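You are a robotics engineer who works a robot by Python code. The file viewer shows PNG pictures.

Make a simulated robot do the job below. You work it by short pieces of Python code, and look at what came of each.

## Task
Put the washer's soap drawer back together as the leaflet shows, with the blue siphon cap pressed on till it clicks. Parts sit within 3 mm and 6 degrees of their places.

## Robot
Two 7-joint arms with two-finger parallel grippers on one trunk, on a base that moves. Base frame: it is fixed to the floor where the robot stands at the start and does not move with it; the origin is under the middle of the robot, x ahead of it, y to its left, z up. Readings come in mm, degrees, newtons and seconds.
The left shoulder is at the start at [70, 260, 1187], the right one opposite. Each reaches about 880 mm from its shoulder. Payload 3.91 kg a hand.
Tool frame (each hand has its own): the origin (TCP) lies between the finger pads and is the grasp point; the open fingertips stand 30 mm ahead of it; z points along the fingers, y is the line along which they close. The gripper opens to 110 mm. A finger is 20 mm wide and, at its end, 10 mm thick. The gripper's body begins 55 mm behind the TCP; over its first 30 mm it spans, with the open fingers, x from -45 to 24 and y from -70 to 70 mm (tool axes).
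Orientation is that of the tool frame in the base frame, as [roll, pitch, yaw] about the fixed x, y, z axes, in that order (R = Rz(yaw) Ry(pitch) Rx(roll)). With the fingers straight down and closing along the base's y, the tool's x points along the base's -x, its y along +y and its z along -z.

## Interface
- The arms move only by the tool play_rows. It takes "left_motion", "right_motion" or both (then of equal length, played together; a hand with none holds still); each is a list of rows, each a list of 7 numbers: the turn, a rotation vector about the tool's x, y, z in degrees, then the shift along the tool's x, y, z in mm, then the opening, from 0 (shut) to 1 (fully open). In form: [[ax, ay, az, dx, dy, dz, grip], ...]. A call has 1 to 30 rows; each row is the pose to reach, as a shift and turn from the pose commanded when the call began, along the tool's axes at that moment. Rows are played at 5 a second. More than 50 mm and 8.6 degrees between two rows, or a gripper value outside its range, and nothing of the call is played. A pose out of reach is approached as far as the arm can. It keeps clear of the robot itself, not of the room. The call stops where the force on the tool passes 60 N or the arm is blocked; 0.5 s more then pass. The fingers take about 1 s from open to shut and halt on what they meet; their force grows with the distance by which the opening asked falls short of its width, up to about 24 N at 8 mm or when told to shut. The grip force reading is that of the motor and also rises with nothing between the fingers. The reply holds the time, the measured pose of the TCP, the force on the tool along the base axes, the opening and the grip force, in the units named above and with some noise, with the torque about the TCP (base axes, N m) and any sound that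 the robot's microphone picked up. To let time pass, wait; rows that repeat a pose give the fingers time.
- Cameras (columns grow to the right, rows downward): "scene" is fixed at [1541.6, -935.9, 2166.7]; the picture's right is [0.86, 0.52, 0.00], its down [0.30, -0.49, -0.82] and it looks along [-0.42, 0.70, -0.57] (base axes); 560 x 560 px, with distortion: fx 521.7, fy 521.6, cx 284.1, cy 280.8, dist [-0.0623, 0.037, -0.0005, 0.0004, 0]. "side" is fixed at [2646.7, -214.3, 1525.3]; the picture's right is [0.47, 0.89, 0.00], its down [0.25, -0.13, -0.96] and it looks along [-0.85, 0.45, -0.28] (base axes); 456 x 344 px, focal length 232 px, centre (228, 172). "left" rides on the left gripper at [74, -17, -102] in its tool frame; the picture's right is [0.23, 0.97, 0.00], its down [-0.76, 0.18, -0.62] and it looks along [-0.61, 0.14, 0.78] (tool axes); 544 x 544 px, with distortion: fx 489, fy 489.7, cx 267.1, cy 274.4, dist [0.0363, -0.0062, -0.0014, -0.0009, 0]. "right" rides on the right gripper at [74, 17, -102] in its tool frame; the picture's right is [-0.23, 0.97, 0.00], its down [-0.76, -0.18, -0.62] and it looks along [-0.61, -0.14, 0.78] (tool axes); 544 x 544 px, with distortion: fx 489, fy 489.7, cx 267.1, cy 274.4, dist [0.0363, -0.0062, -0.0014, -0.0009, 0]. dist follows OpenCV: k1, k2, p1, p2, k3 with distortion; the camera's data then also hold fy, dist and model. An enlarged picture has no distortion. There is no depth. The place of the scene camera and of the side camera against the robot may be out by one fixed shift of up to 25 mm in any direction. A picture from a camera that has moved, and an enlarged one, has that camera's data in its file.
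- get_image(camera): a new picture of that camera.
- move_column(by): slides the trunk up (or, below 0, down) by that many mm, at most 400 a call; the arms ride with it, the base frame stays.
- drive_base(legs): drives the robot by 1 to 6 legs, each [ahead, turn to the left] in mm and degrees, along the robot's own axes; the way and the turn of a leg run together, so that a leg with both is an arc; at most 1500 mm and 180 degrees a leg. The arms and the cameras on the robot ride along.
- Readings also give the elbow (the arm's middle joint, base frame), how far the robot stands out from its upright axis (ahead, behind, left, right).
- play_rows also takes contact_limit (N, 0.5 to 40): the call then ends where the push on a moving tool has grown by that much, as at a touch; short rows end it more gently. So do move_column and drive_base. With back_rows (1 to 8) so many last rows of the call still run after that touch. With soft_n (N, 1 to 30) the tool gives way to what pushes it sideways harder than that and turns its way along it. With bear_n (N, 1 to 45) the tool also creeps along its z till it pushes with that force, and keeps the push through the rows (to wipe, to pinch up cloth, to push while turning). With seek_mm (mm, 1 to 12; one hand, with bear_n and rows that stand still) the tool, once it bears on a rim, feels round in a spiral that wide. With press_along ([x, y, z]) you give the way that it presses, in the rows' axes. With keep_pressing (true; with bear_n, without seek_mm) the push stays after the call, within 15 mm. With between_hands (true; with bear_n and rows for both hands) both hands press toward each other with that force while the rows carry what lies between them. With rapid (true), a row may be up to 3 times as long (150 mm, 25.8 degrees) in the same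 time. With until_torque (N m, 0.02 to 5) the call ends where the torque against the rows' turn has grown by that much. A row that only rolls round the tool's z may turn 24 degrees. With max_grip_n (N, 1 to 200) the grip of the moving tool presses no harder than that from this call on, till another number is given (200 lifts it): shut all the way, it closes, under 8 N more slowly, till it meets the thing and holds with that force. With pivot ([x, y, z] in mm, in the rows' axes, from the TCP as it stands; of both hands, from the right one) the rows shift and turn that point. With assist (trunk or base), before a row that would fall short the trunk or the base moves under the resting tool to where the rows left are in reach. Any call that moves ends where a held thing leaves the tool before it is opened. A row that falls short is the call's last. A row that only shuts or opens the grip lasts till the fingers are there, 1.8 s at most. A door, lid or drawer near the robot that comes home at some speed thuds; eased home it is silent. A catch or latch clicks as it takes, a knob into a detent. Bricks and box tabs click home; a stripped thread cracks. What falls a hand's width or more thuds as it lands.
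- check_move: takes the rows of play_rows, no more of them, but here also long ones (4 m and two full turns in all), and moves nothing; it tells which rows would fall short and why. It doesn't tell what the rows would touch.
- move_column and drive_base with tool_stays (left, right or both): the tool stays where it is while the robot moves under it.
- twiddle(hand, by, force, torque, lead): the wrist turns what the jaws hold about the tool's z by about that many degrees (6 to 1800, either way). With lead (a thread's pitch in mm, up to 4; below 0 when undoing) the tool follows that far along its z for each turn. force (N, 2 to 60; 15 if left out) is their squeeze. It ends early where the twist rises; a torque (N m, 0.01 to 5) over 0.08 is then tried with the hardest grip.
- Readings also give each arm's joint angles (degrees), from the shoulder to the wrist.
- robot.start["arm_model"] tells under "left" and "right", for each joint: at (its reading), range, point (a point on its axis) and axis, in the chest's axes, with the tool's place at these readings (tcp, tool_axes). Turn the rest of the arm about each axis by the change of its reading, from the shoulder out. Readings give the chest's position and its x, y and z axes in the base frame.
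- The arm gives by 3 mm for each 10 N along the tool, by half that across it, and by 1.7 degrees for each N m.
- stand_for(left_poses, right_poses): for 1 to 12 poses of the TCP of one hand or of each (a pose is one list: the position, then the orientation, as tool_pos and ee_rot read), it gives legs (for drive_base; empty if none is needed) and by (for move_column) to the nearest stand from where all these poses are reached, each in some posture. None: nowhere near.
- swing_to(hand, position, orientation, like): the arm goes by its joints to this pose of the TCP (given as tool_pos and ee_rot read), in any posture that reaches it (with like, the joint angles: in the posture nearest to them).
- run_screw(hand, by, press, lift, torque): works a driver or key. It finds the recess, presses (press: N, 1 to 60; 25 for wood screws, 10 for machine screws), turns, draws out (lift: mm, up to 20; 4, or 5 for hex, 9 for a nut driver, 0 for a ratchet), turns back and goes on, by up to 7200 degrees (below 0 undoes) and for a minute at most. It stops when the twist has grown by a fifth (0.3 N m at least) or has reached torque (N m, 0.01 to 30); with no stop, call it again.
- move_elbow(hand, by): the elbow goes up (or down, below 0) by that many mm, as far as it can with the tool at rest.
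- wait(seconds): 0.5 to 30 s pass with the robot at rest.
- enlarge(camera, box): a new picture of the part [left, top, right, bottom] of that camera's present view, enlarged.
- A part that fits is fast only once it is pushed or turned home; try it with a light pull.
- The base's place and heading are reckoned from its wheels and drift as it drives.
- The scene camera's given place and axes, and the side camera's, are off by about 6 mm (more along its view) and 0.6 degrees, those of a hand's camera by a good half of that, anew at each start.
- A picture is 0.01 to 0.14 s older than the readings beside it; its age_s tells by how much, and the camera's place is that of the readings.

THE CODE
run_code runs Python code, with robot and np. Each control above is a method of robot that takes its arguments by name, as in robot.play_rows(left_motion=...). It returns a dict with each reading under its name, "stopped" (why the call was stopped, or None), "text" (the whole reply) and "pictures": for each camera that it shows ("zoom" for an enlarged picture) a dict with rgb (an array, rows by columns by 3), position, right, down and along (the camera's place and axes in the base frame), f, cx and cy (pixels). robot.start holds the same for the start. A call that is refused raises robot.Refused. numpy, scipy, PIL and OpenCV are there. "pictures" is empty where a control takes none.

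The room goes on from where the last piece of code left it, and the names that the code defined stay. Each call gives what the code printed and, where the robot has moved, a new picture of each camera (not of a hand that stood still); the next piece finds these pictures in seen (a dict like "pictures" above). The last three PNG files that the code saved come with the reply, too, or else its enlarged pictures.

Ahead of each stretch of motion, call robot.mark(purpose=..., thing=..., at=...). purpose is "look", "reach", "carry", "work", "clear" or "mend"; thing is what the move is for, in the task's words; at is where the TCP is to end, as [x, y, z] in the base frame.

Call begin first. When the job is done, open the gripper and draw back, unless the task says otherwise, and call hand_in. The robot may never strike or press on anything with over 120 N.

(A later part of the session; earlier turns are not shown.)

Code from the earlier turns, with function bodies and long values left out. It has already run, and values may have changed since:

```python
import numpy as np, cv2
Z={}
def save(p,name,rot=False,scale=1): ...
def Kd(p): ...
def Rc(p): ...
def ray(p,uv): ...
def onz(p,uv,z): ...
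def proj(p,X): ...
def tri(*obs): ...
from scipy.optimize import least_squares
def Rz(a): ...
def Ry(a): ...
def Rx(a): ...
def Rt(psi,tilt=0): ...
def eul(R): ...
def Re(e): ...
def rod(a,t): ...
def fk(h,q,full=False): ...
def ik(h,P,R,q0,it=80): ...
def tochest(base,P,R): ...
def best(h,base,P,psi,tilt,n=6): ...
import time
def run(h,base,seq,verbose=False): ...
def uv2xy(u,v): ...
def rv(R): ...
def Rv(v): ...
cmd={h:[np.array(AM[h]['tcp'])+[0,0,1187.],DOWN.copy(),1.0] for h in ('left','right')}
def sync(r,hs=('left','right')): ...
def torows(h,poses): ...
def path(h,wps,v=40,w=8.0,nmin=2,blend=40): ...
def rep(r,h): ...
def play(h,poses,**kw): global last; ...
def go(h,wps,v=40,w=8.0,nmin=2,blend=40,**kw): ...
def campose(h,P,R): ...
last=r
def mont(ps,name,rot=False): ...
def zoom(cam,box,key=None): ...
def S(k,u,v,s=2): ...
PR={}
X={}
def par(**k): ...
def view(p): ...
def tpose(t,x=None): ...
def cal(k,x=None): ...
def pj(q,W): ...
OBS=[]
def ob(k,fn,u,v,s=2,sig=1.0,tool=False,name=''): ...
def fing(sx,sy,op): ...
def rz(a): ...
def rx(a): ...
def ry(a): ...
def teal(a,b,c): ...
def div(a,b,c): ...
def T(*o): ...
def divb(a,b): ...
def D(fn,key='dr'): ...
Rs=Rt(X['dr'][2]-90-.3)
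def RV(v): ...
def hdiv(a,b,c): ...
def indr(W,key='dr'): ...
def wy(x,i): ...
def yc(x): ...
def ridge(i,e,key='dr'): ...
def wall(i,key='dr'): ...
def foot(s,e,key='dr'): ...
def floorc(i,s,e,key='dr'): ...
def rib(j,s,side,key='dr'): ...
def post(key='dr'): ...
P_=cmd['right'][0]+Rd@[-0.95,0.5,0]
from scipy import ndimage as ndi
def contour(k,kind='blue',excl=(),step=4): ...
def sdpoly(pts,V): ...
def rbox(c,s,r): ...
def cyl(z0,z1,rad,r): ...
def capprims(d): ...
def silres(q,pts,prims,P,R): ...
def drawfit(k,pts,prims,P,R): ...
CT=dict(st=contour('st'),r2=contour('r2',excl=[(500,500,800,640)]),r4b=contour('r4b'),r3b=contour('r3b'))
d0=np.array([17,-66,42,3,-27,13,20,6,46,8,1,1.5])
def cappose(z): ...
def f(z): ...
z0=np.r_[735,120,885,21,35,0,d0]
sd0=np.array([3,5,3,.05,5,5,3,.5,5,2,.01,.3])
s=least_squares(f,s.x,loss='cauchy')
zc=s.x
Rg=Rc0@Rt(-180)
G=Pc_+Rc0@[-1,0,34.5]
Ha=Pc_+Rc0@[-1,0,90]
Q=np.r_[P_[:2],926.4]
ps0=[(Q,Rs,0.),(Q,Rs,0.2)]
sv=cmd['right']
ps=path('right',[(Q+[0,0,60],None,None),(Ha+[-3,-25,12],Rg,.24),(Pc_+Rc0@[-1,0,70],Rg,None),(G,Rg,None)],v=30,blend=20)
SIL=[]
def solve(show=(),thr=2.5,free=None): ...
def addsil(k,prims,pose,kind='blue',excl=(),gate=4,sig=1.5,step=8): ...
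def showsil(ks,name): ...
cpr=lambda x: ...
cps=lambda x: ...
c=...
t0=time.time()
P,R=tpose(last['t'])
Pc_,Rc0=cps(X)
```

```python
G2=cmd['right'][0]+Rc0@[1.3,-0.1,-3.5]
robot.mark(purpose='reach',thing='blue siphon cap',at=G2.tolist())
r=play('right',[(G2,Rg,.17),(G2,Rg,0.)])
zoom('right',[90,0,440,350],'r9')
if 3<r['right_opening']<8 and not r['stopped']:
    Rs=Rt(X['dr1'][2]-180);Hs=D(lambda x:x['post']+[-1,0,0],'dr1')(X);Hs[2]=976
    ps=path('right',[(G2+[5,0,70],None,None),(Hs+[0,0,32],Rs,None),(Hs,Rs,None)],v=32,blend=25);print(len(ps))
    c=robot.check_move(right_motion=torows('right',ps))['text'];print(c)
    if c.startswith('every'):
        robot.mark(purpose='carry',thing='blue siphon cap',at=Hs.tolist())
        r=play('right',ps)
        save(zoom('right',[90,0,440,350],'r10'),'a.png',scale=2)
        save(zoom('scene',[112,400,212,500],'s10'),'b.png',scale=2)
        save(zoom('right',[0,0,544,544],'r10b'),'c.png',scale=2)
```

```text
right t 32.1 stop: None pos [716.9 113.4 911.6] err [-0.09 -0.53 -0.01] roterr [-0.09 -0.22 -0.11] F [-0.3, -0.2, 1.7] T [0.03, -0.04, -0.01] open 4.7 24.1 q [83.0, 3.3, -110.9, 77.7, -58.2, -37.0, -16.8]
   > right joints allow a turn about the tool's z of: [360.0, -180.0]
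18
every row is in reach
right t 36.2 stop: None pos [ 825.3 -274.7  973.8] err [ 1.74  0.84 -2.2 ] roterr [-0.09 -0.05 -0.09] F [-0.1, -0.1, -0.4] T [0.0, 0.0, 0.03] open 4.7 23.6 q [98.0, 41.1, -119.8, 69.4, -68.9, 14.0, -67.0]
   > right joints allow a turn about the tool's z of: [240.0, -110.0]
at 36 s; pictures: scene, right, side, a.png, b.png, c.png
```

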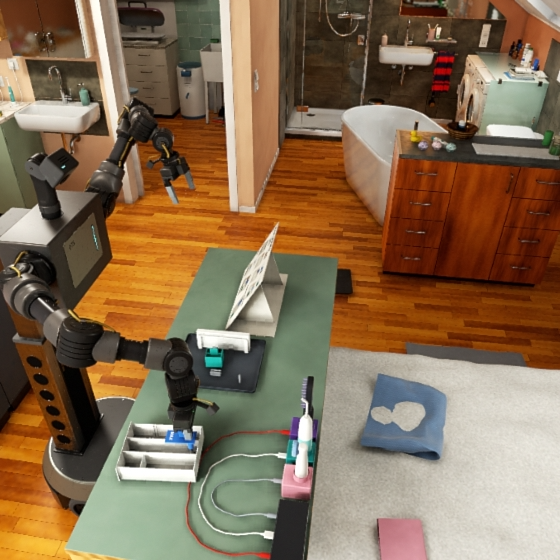

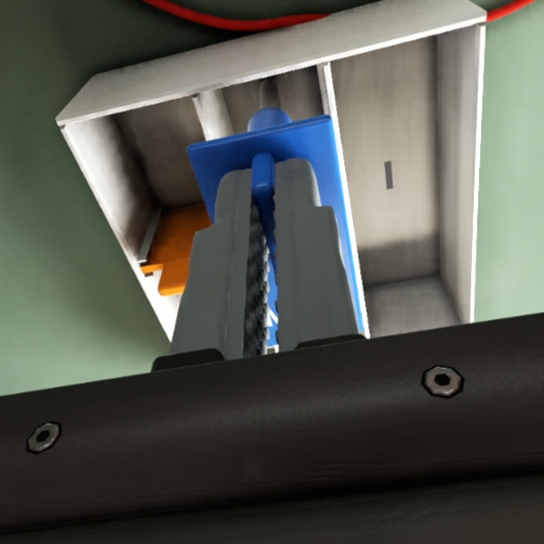

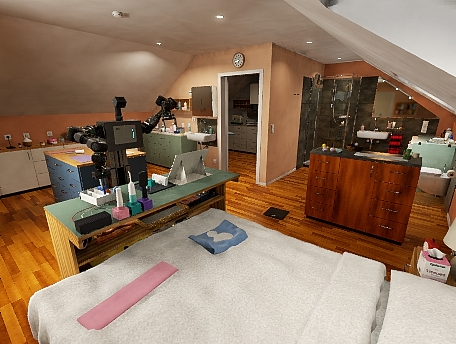

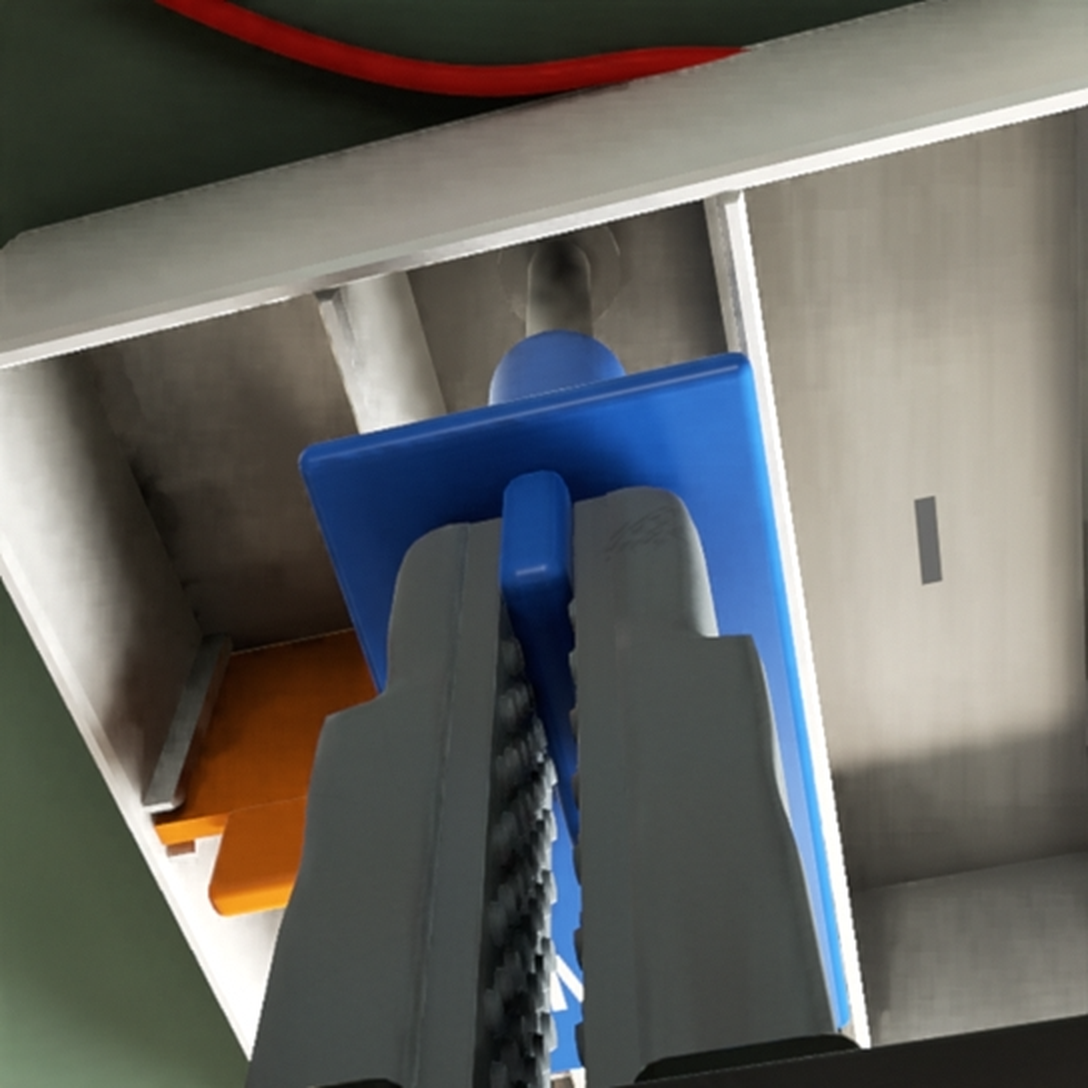

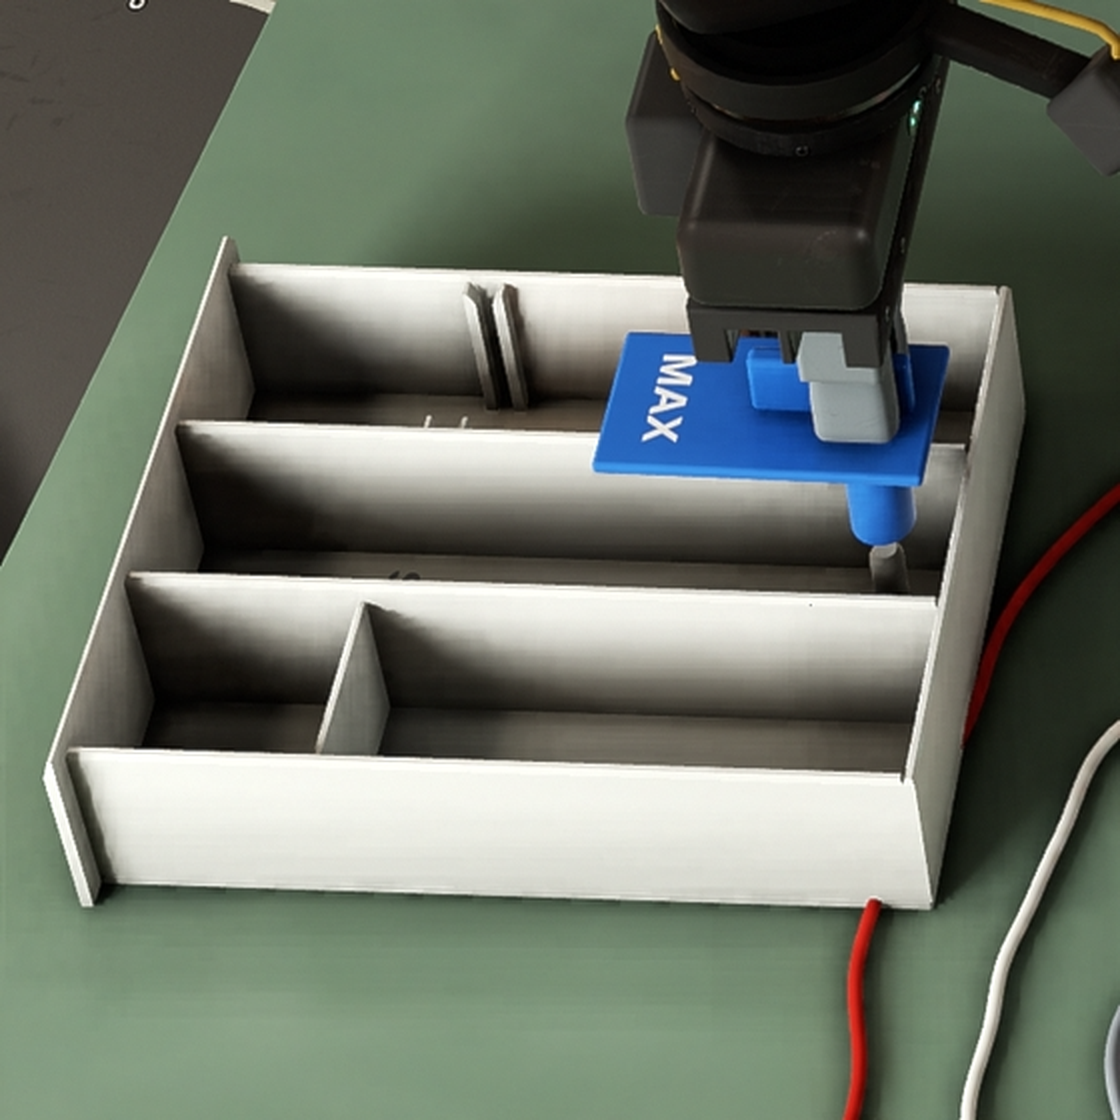

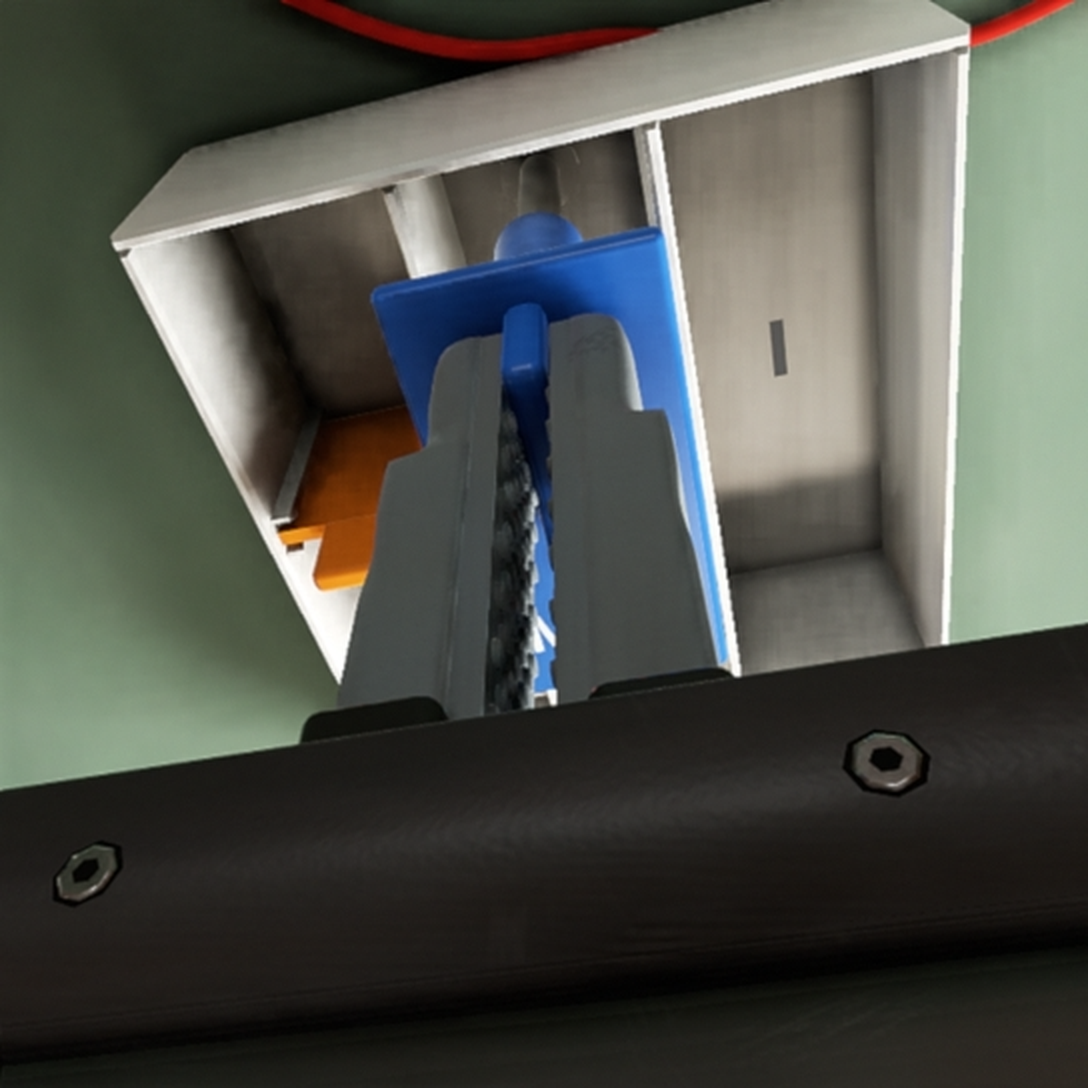

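```python
t10=view(Z['r10'])
par(hcap=([1,0,31.5],1.),hcapr=([0,0,0],1.))
FL=np.diag([1.,-1,-1])
def held(t,key):
    def fn(x):
        P,R=tpose(t,x);return P+R@x[key],R@RV(x[key+'r'])@FL
    return fn
addsil('r10',cpr,held(t10,'hcap'),excl=[(372,470,835,1088)],gate=9)
addsil('s10',cpr,held(t10,'hcap'),excl=[(680,320,912,450)],gate=4)
ob('r10',ridge(-.5,1,'dr1'),731,201,sig=1.5);ob('r10',ridge(.5,1,'dr1'),323,302,sig=1.5);ob('r10',wall(-.5,'dr1'),863,1045,sig=1.5)
ob('r10b',ridge(1.5,1,'dr1'),123,259);ob('r10b',ridge(-1.5,1,'dr1'),965,52);ob('r10b',wall(-1.5,'dr1'),946,642);ob('r10b',wall(1.5,'dr1'),338,676)
ob('r10b',foot(1,1,'dr1'),191,149,sig=1.5)
ob('r10',D(lambda x:[[*x['post'][:2],5],[*x['post'][:2],40]],'dr1'),560,310)
ob('r10',rib(1,1,1,'dr1'),173,806,sig=1.5)
for i,f_,b in [(1.5,(241,207),(1038,231)),(.5,(186,370),(1003,396)),(-.5,(132,529),(973,555)),(-1.5,(72,710),(938,739))]:
    ob('sd8',ridge(i,0,'dr1'),*f_,sig=1.);ob('sd8',ridge(i,1,'dr1'),*b,sig=1.)
ob('s10',post('dr1'),885,548,sig=.7)
solve(['hp','hr','dr1','zt','post','hcap','hcapr','capD'])
P,R=tpose(t10);print('tool-cmd',P-cmd['right'][0],rv(R@cmd['right'][1].T))
Pq,Rq=held(t10,'hcap')(X)
print('tube end',indr(Pq+Rq@[0,0,-45.5],'dr1')-X['post'],'plate',indr(Pq,'dr1')-X['post'],'front',indr(Pq+Rq@[-67,0,0],'dr1')-X['post'],'rot',rv(rz(X['dr1'][2]).T@Rq))
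showsil(['r10','s10'],'a.png')
```

```text
r10 58 of 58
s10 48 of 62
rms 0.53 []
sil [('st', 0.31), ('r2', 0.18), ('r4b', 0.23), ('r8', 0.14), ('s8', 0.35), ('r10', 0.39), ('s10', 0.15)]
hp [-1.34 -1.71  0.39] +- [0.32 0.22 0.43]
hr [ 0.05  0.04 -0.27] +- [0.07 0.07 0.06]
dr1 [ 654.27 -366.86   28.32] +- [0.4  0.42 0.09]
zt [841.8] +- [0.83]
post [193.54  -0.02  42.92] +- [0.4  0.13 0.75]
hcap [ 1.06 -0.02 32.17] +- [0.25 0.11 0.44]
hcapr [-0.44 -0.49  0.09] +- [0.25 0.25 0.14]
capD [ 17.79 -67.67  42.96   3.   -29.62  11.8   20.25   5.98  45.61   8.46
   0.8    1.52] +- [0.21 0.24 0.1  0.05 0.61 0.58 0.29 0.47 0.27 0.09 0.01 0.3 ]
tool-cmd [ 0.71  0.58 -1.34] [-0.03 -0.04 -0.14]
tube end [ 0.4  -0.14 12.28] plate [ 0.78  0.25 57.78] front [-66.22   0.69  58.32] rot [-0.49  0.47 -0.37]
at 36 s; pictures: a.png
```

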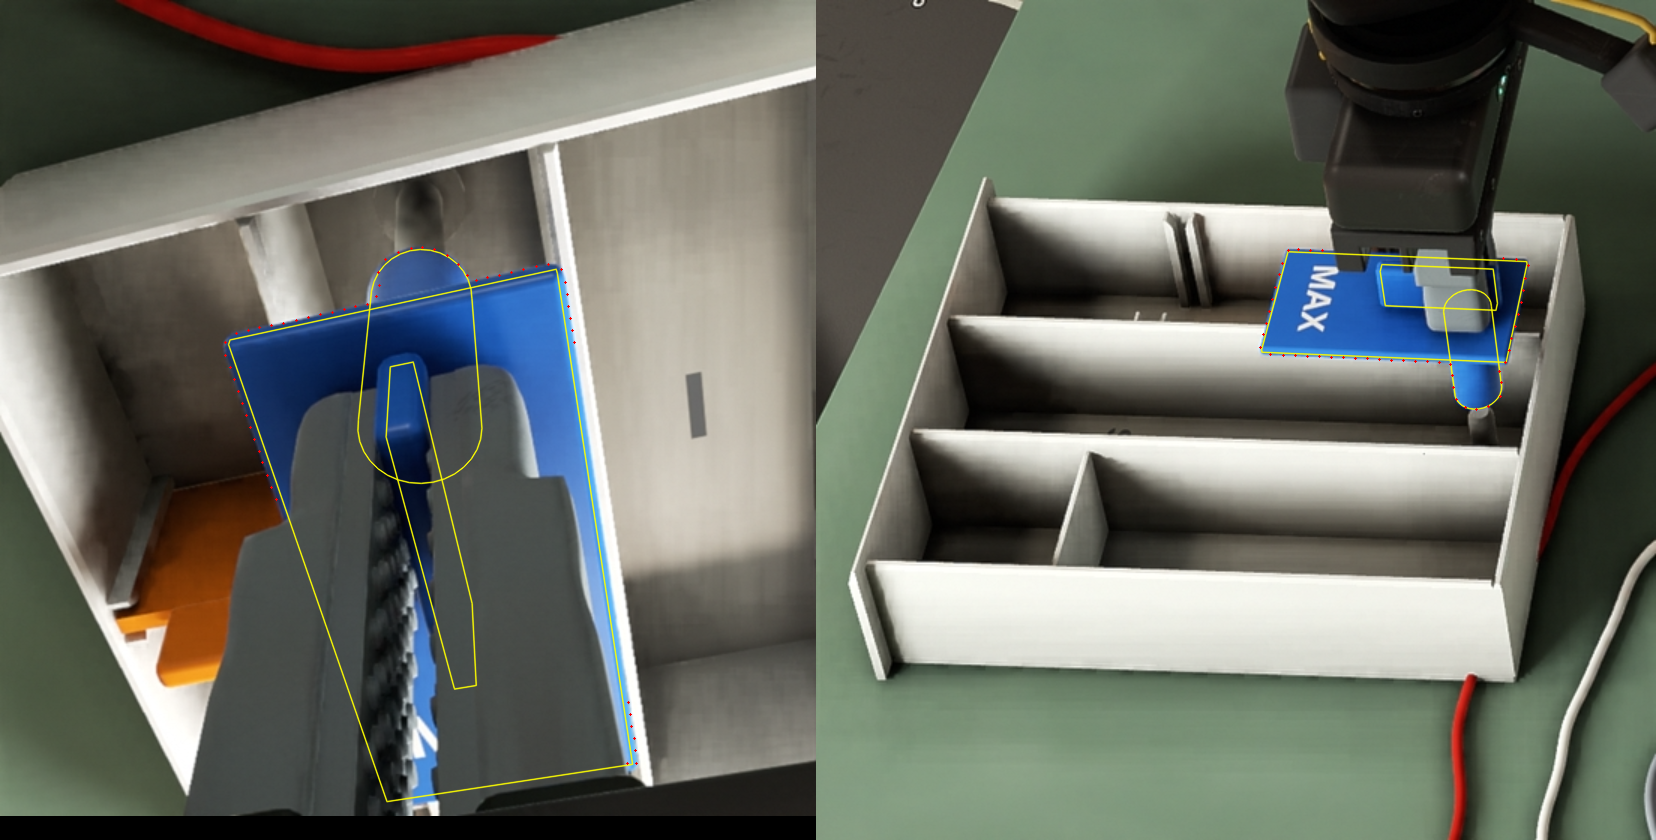

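```python
Rd=rz(X['dr1'][2]);dR=Rd@Rv([.3,-.35,.3])@Rd.T
piv=cmd['right'][0]+cmd['right'][1]@[1,0,77.7]
P_=piv+dR@(cmd['right'][0]-piv)+Rd@[-.45,.1,0];Rs=dR@cmd['right'][1]
robot.mark(purpose='carry',thing='blue siphon cap',at=(P_-[0,0,50]).tolist())
dz=[3,6,9,12,15,19,24,29,34,38,41,44,46,48,50,52,54]
r=play('right',[(P_-[0,0,d],Rs,0.) for d in dz],contact_limit=5)
print(P_)
save(zoom('right',[90,0,440,350],'r11'),'a.png',scale=2)
save(zoom('scene',[112,400,212,500],'s11'),'b.png',scale=2)
```

```text
right t 40.2 stop: stopped in row 17 (right hand): the force on the tool changed by as much as was asked; the commanded pose now lies on the row's line, as far along as the tool got pos [ 825.  -276.1  926.1] err [0. 0. 0.] roterr [0. 0. 0.] F [0.5, 0.3, 0.1] T [0.02, 0.01, 0.01] open 4.7 24.3 q [92.3, 40.7, -119.5, 67.0, -63.8, 12.4, -68.1]
   > right joints allow a turn about the tool's z of: [250.0, -110.0]
   > stopped in row 17 (right hand): the force on the tool changed by as much as was asked; the commanded pose now lies on the row's line, as far along as the tool got
[ 822.9  -276.26  975.99]
at 40 s; pictures: scene, right, side, a.png, b.png
```

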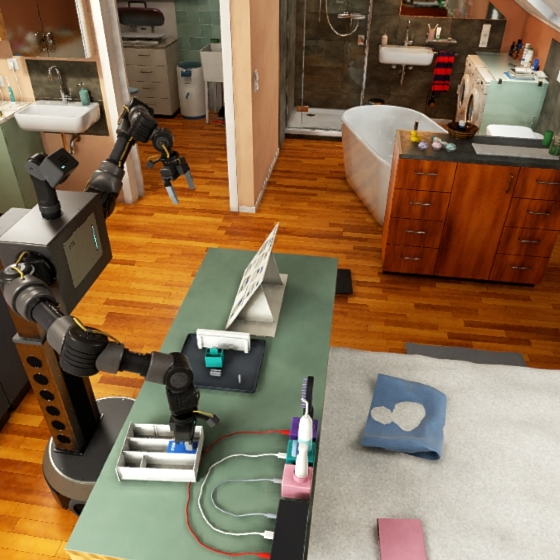

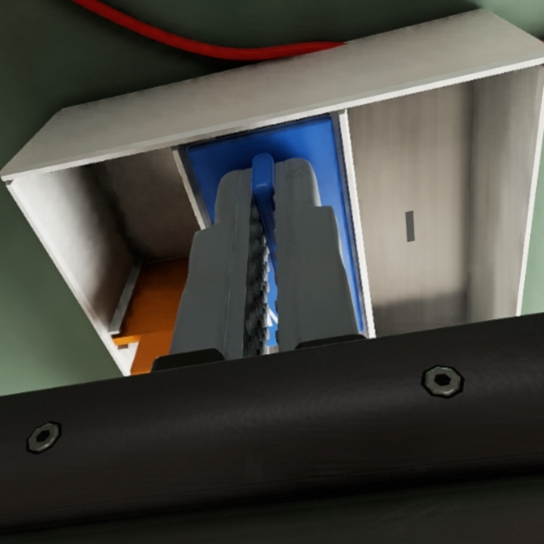

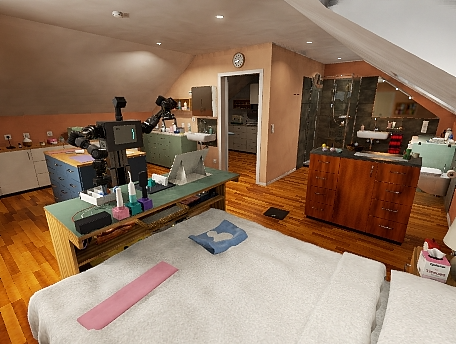

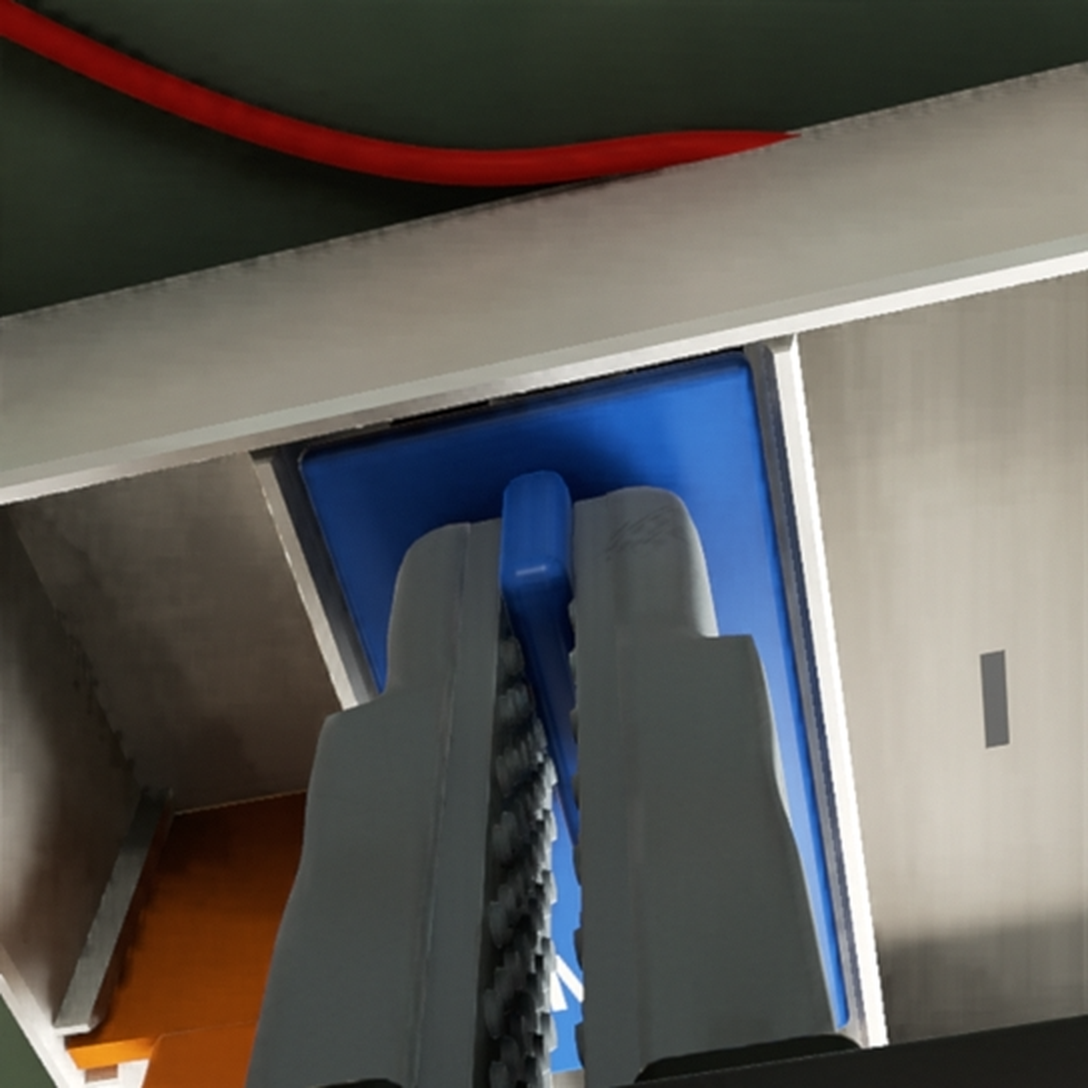

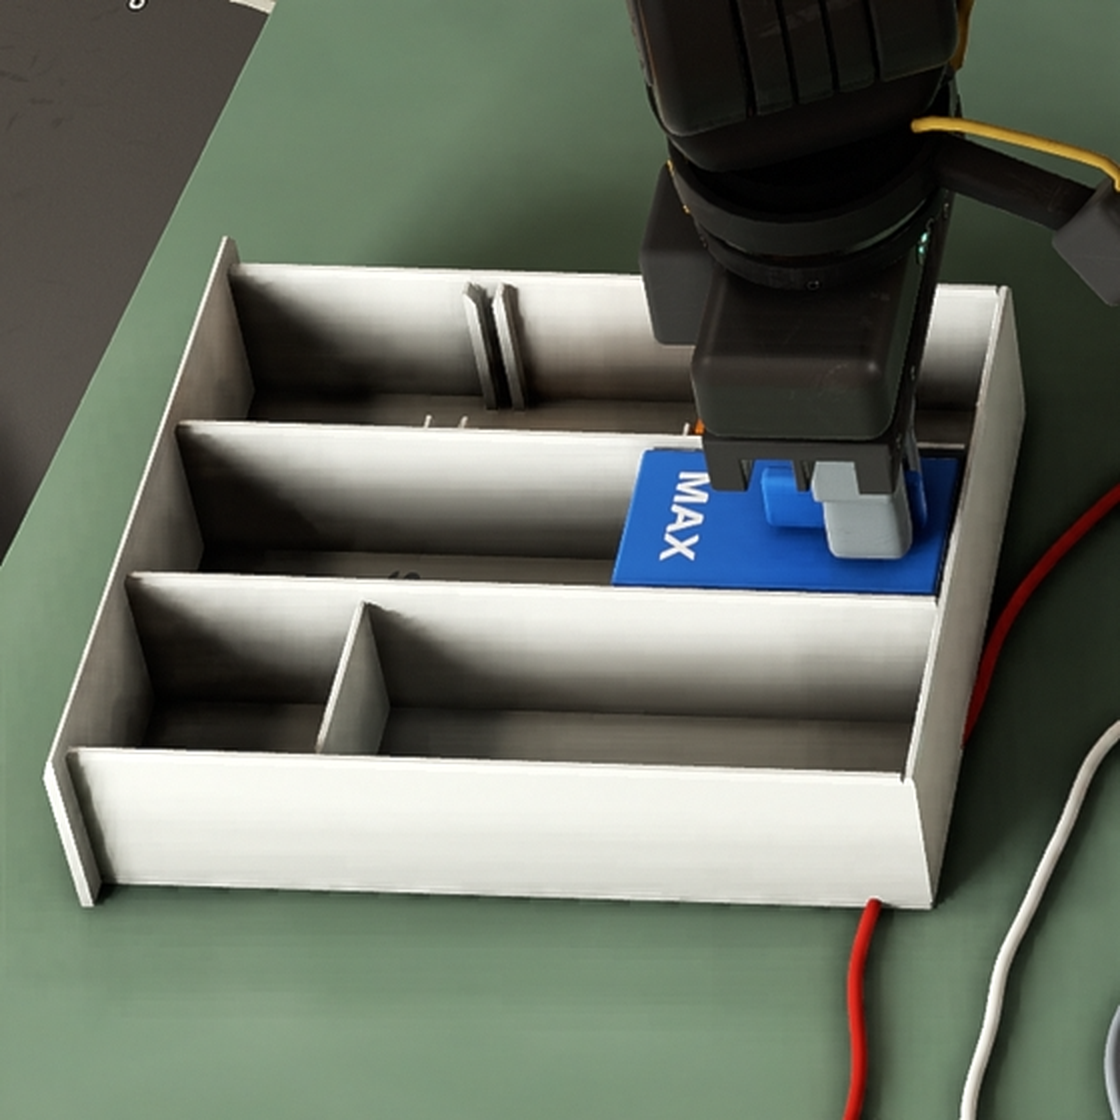

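```python
cmd['right']=[np.r_[P_[:2],926.6],Rs,0.]
Q=cmd['right'][0].copy()
robot.mark(purpose='work',thing='blue siphon cap',at=(Q-[0,0,4]).tolist())
r=play('right',[(Q-[0,0,d],Rs,0.) for d in (1.5,3,4.5,6,7.5,8.5)],contact_limit=28)
save(zoom('right',[90,0,440,350],'r12'),'a.png',scale=2)
```

```text
right t 41.6 stop: None pos [ 824.6 -276.7  923.8] err [ 1.7  -0.44  5.7 ] roterr [ 0.03 -0.27  0.01] F [0.2, -1.3, 15.0] T [-0.12, 0.02, 0.02] open 4.7 23.6 q [91.9, 40.4, -119.6, 66.4, -63.6, 12.4, -68.3]
   > right joints allow a turn about the tool's z of: [250.0, -110.0]
   > heard: snap
at 42 s; pictures: scene, side, a.png
```

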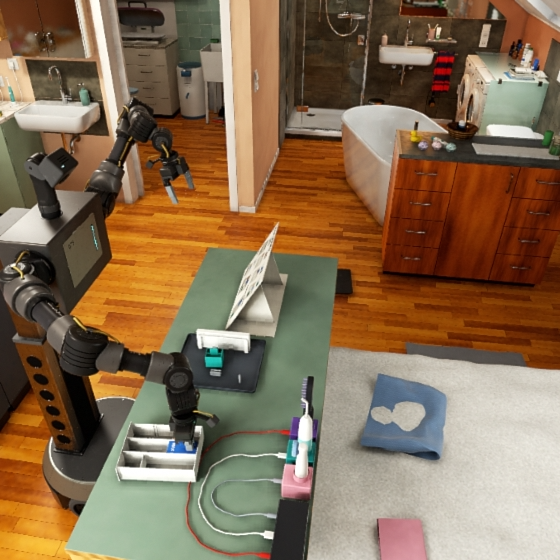

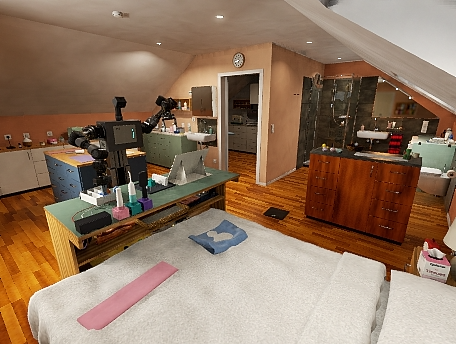

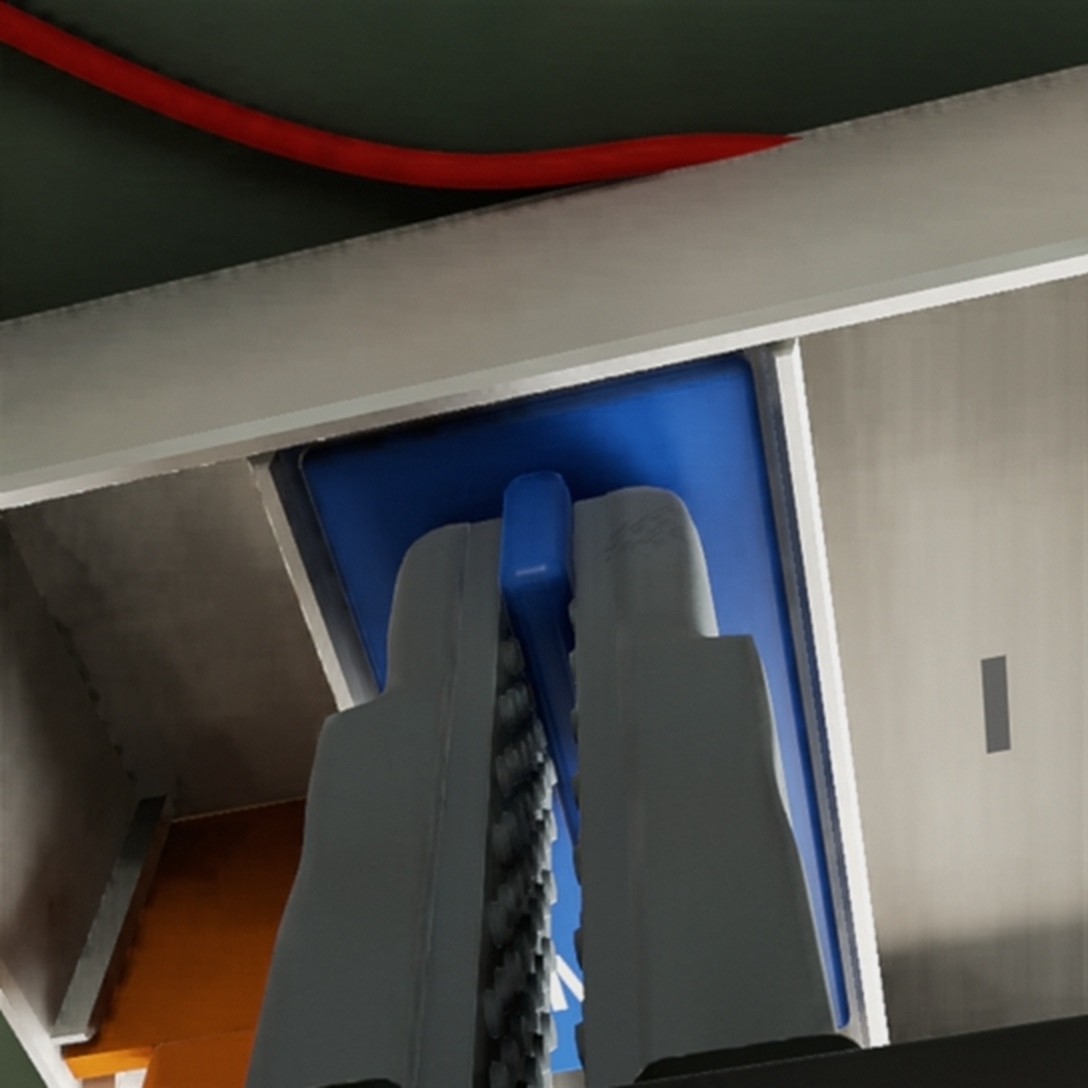

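```python
robot.mark(purpose='work',thing='blue siphon cap',at=[*Q[:2].tolist(),927.5])
zoom('scene',[150,425,212,487],'s12')
r=play('right',[(np.r_[Q[:2],z],Rs,0.) for z in (921.5,924.5,926.5,927.5)])
zoom('right',[90,0,440,350],'r13');zoom('scene',[150,425,212,487],'s13')
mont([Z['r11'],Z['r12'],Z['r13']],'a.png');mont([Z['s12'],Z['s13']],'b.png')
def shift(a,b,box):
    x0,y0,x1,y1=box;A=cv2.cvtColor(Z[a]['rgb'].astype(np.uint8),cv2.COLOR_RGB2GRAY).astype(np.float32);B=cv2.cvtColor(Z[b]['rgb'].astype(np.uint8),cv2.COLOR_RGB2GRAY).astype(np.float32)
    w=np.array([[1,0,x0],[0,1,y0]],np.float32);_,w=cv2.findTransformECC(A[y0:y1,x0:x1],B,w,cv2.MOTION_TRANSLATION,(3,100,1e-5),None,5);return w[:,2]-[x0,y0]
for box in ([470,310,525,390],[385,150,430,200]): print(shift('r12','r11',box),shift('r12','r13',box))
print('scene back corner',shift('s12','s13',[370,470,430,520]))
```

```text
right t 42.6 stop: None pos [ 824.9 -276.8  924. ] err [ 2.   -0.54 -3.5 ] roterr [ 0.07 -0.13  0.11] F [-0.9, 0.0, -2.0] T [0.04, -0.17, -0.02] open 4.7 23.8 q [92.2, 40.8, -119.4, 67.1, -63.8, 12.1, -68.1]
   > right joints allow a turn about the tool's z of: [250.0, -110.0]
[-0.54 -2.61] [-0.19 -0.04]
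[-0.75 -1.74] [-0.18  0.5 ]
scene back corner [0.92 0.  ]
at 43 s; pictures: scene, side, a.png, b.png
```

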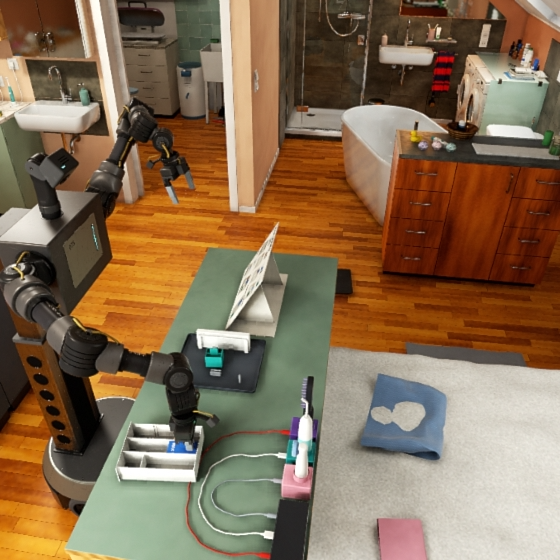

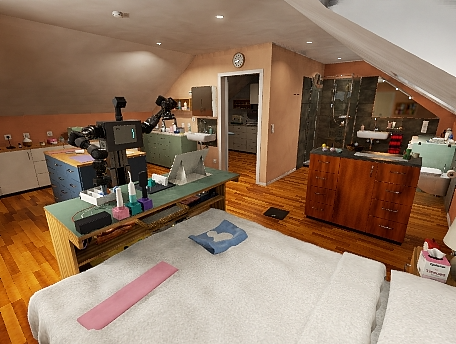

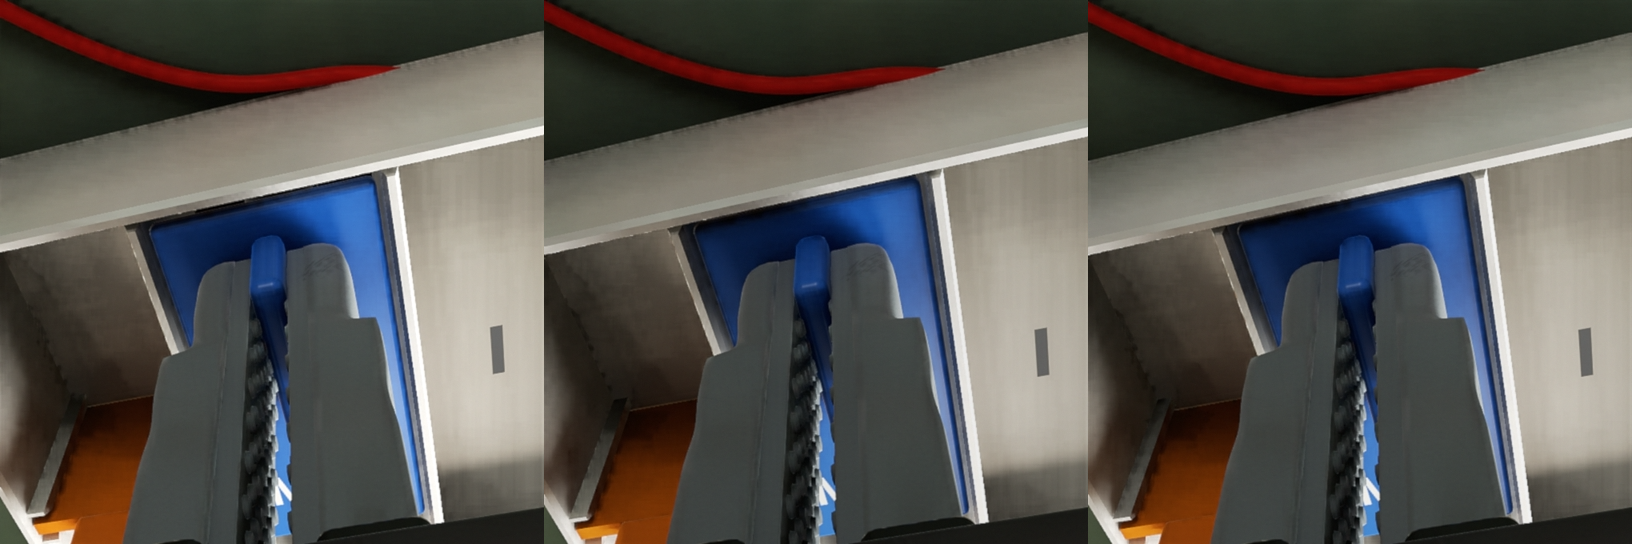

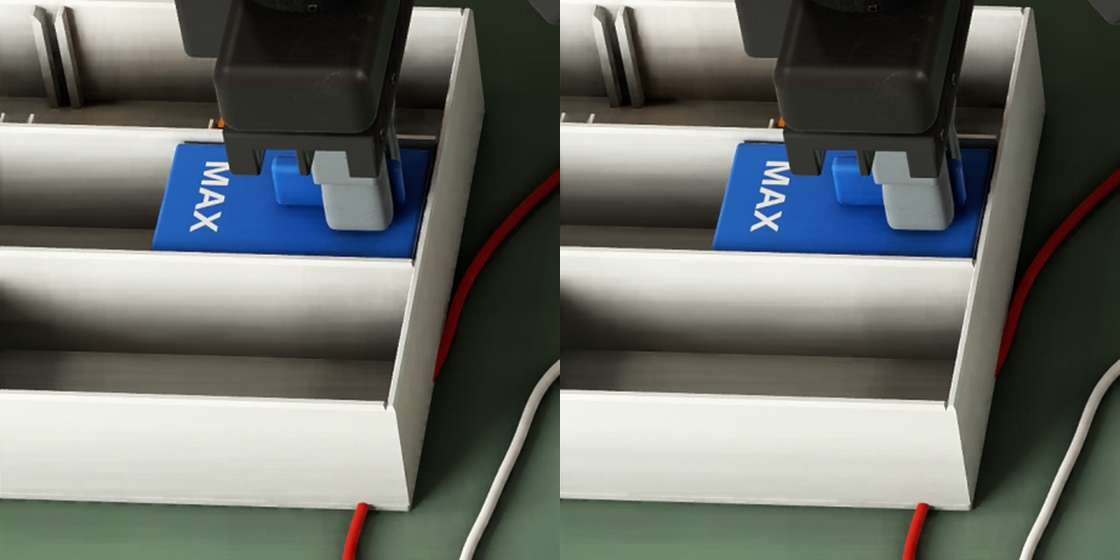

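```python
robot.mark(purpose='clear',thing='blue siphon cap',at=[*Q[:2].tolist(),926.5])
r=play('right',[(np.r_[Q[:2],926.5],Rs,0.18)])
G=np.r_[X['teal'][:2],X['ztray']+X['tealD'][2]+33];Rg=Rt(X['teal'][2]-180);print(G)
ps=path('right',[(cmd['right'][0]+[0,0,52],None,None),(G+[0,0,54],Rg,.23),(G,Rg,None)],v=30,blend=24);print(len(ps))
c=robot.check_move(right_motion=torows('right',ps))['text'];print(c)
if c.startswith('every'):
    robot.mark(purpose='reach',thing='teal insert',at=G.tolist())
    r=play('right',ps)
    save(zoom('right',[90,0,440,350],'r14'),'a.png',scale=2)
    save(zoom('scene',[184,326,250,392],'s14'),'b.png',scale=2)
    save(zoom('scene',[112,406,208,502],'sd14'),'c.png',scale=2)
    zoom('right',[0,0,400,400],'r14b')
```

```text
right t 43.6 stop: None pos [ 825.1 -277.5  926.9] err [ 2.2  -1.24  0.4 ] roterr [-0.02 -0.18 -0.09] F [-0.4, 0.5, -0.4] T [0.0, 0.01, 0.03] open 20.1 0.0 q [92.2, 40.7, -119.4, 66.8, -63.9, 12.3, -68.2]
   > right joints allow a turn about the tool's z of: [250.0, -110.0]
[646.03  83.82 925.03]
19
every row is in reach
right t 47.8 stop: None pos [647.6  81.  922.7] err [ 1.57 -2.82 -2.33] roterr [0.04 0.14 0.22] F [0.6, -0.3, 0.1] T [0.0, -0.02, 0.01] open 26.0 0.1 q [91.0, 0.1, -115.8, 72.2, -65.5, 8.7, -23.4]
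   > right joints allow a turn about the tool's z of: [200.0, -170.0]
at 48 s; pictures: scene, right, side, a.png, b.png, c.png
```

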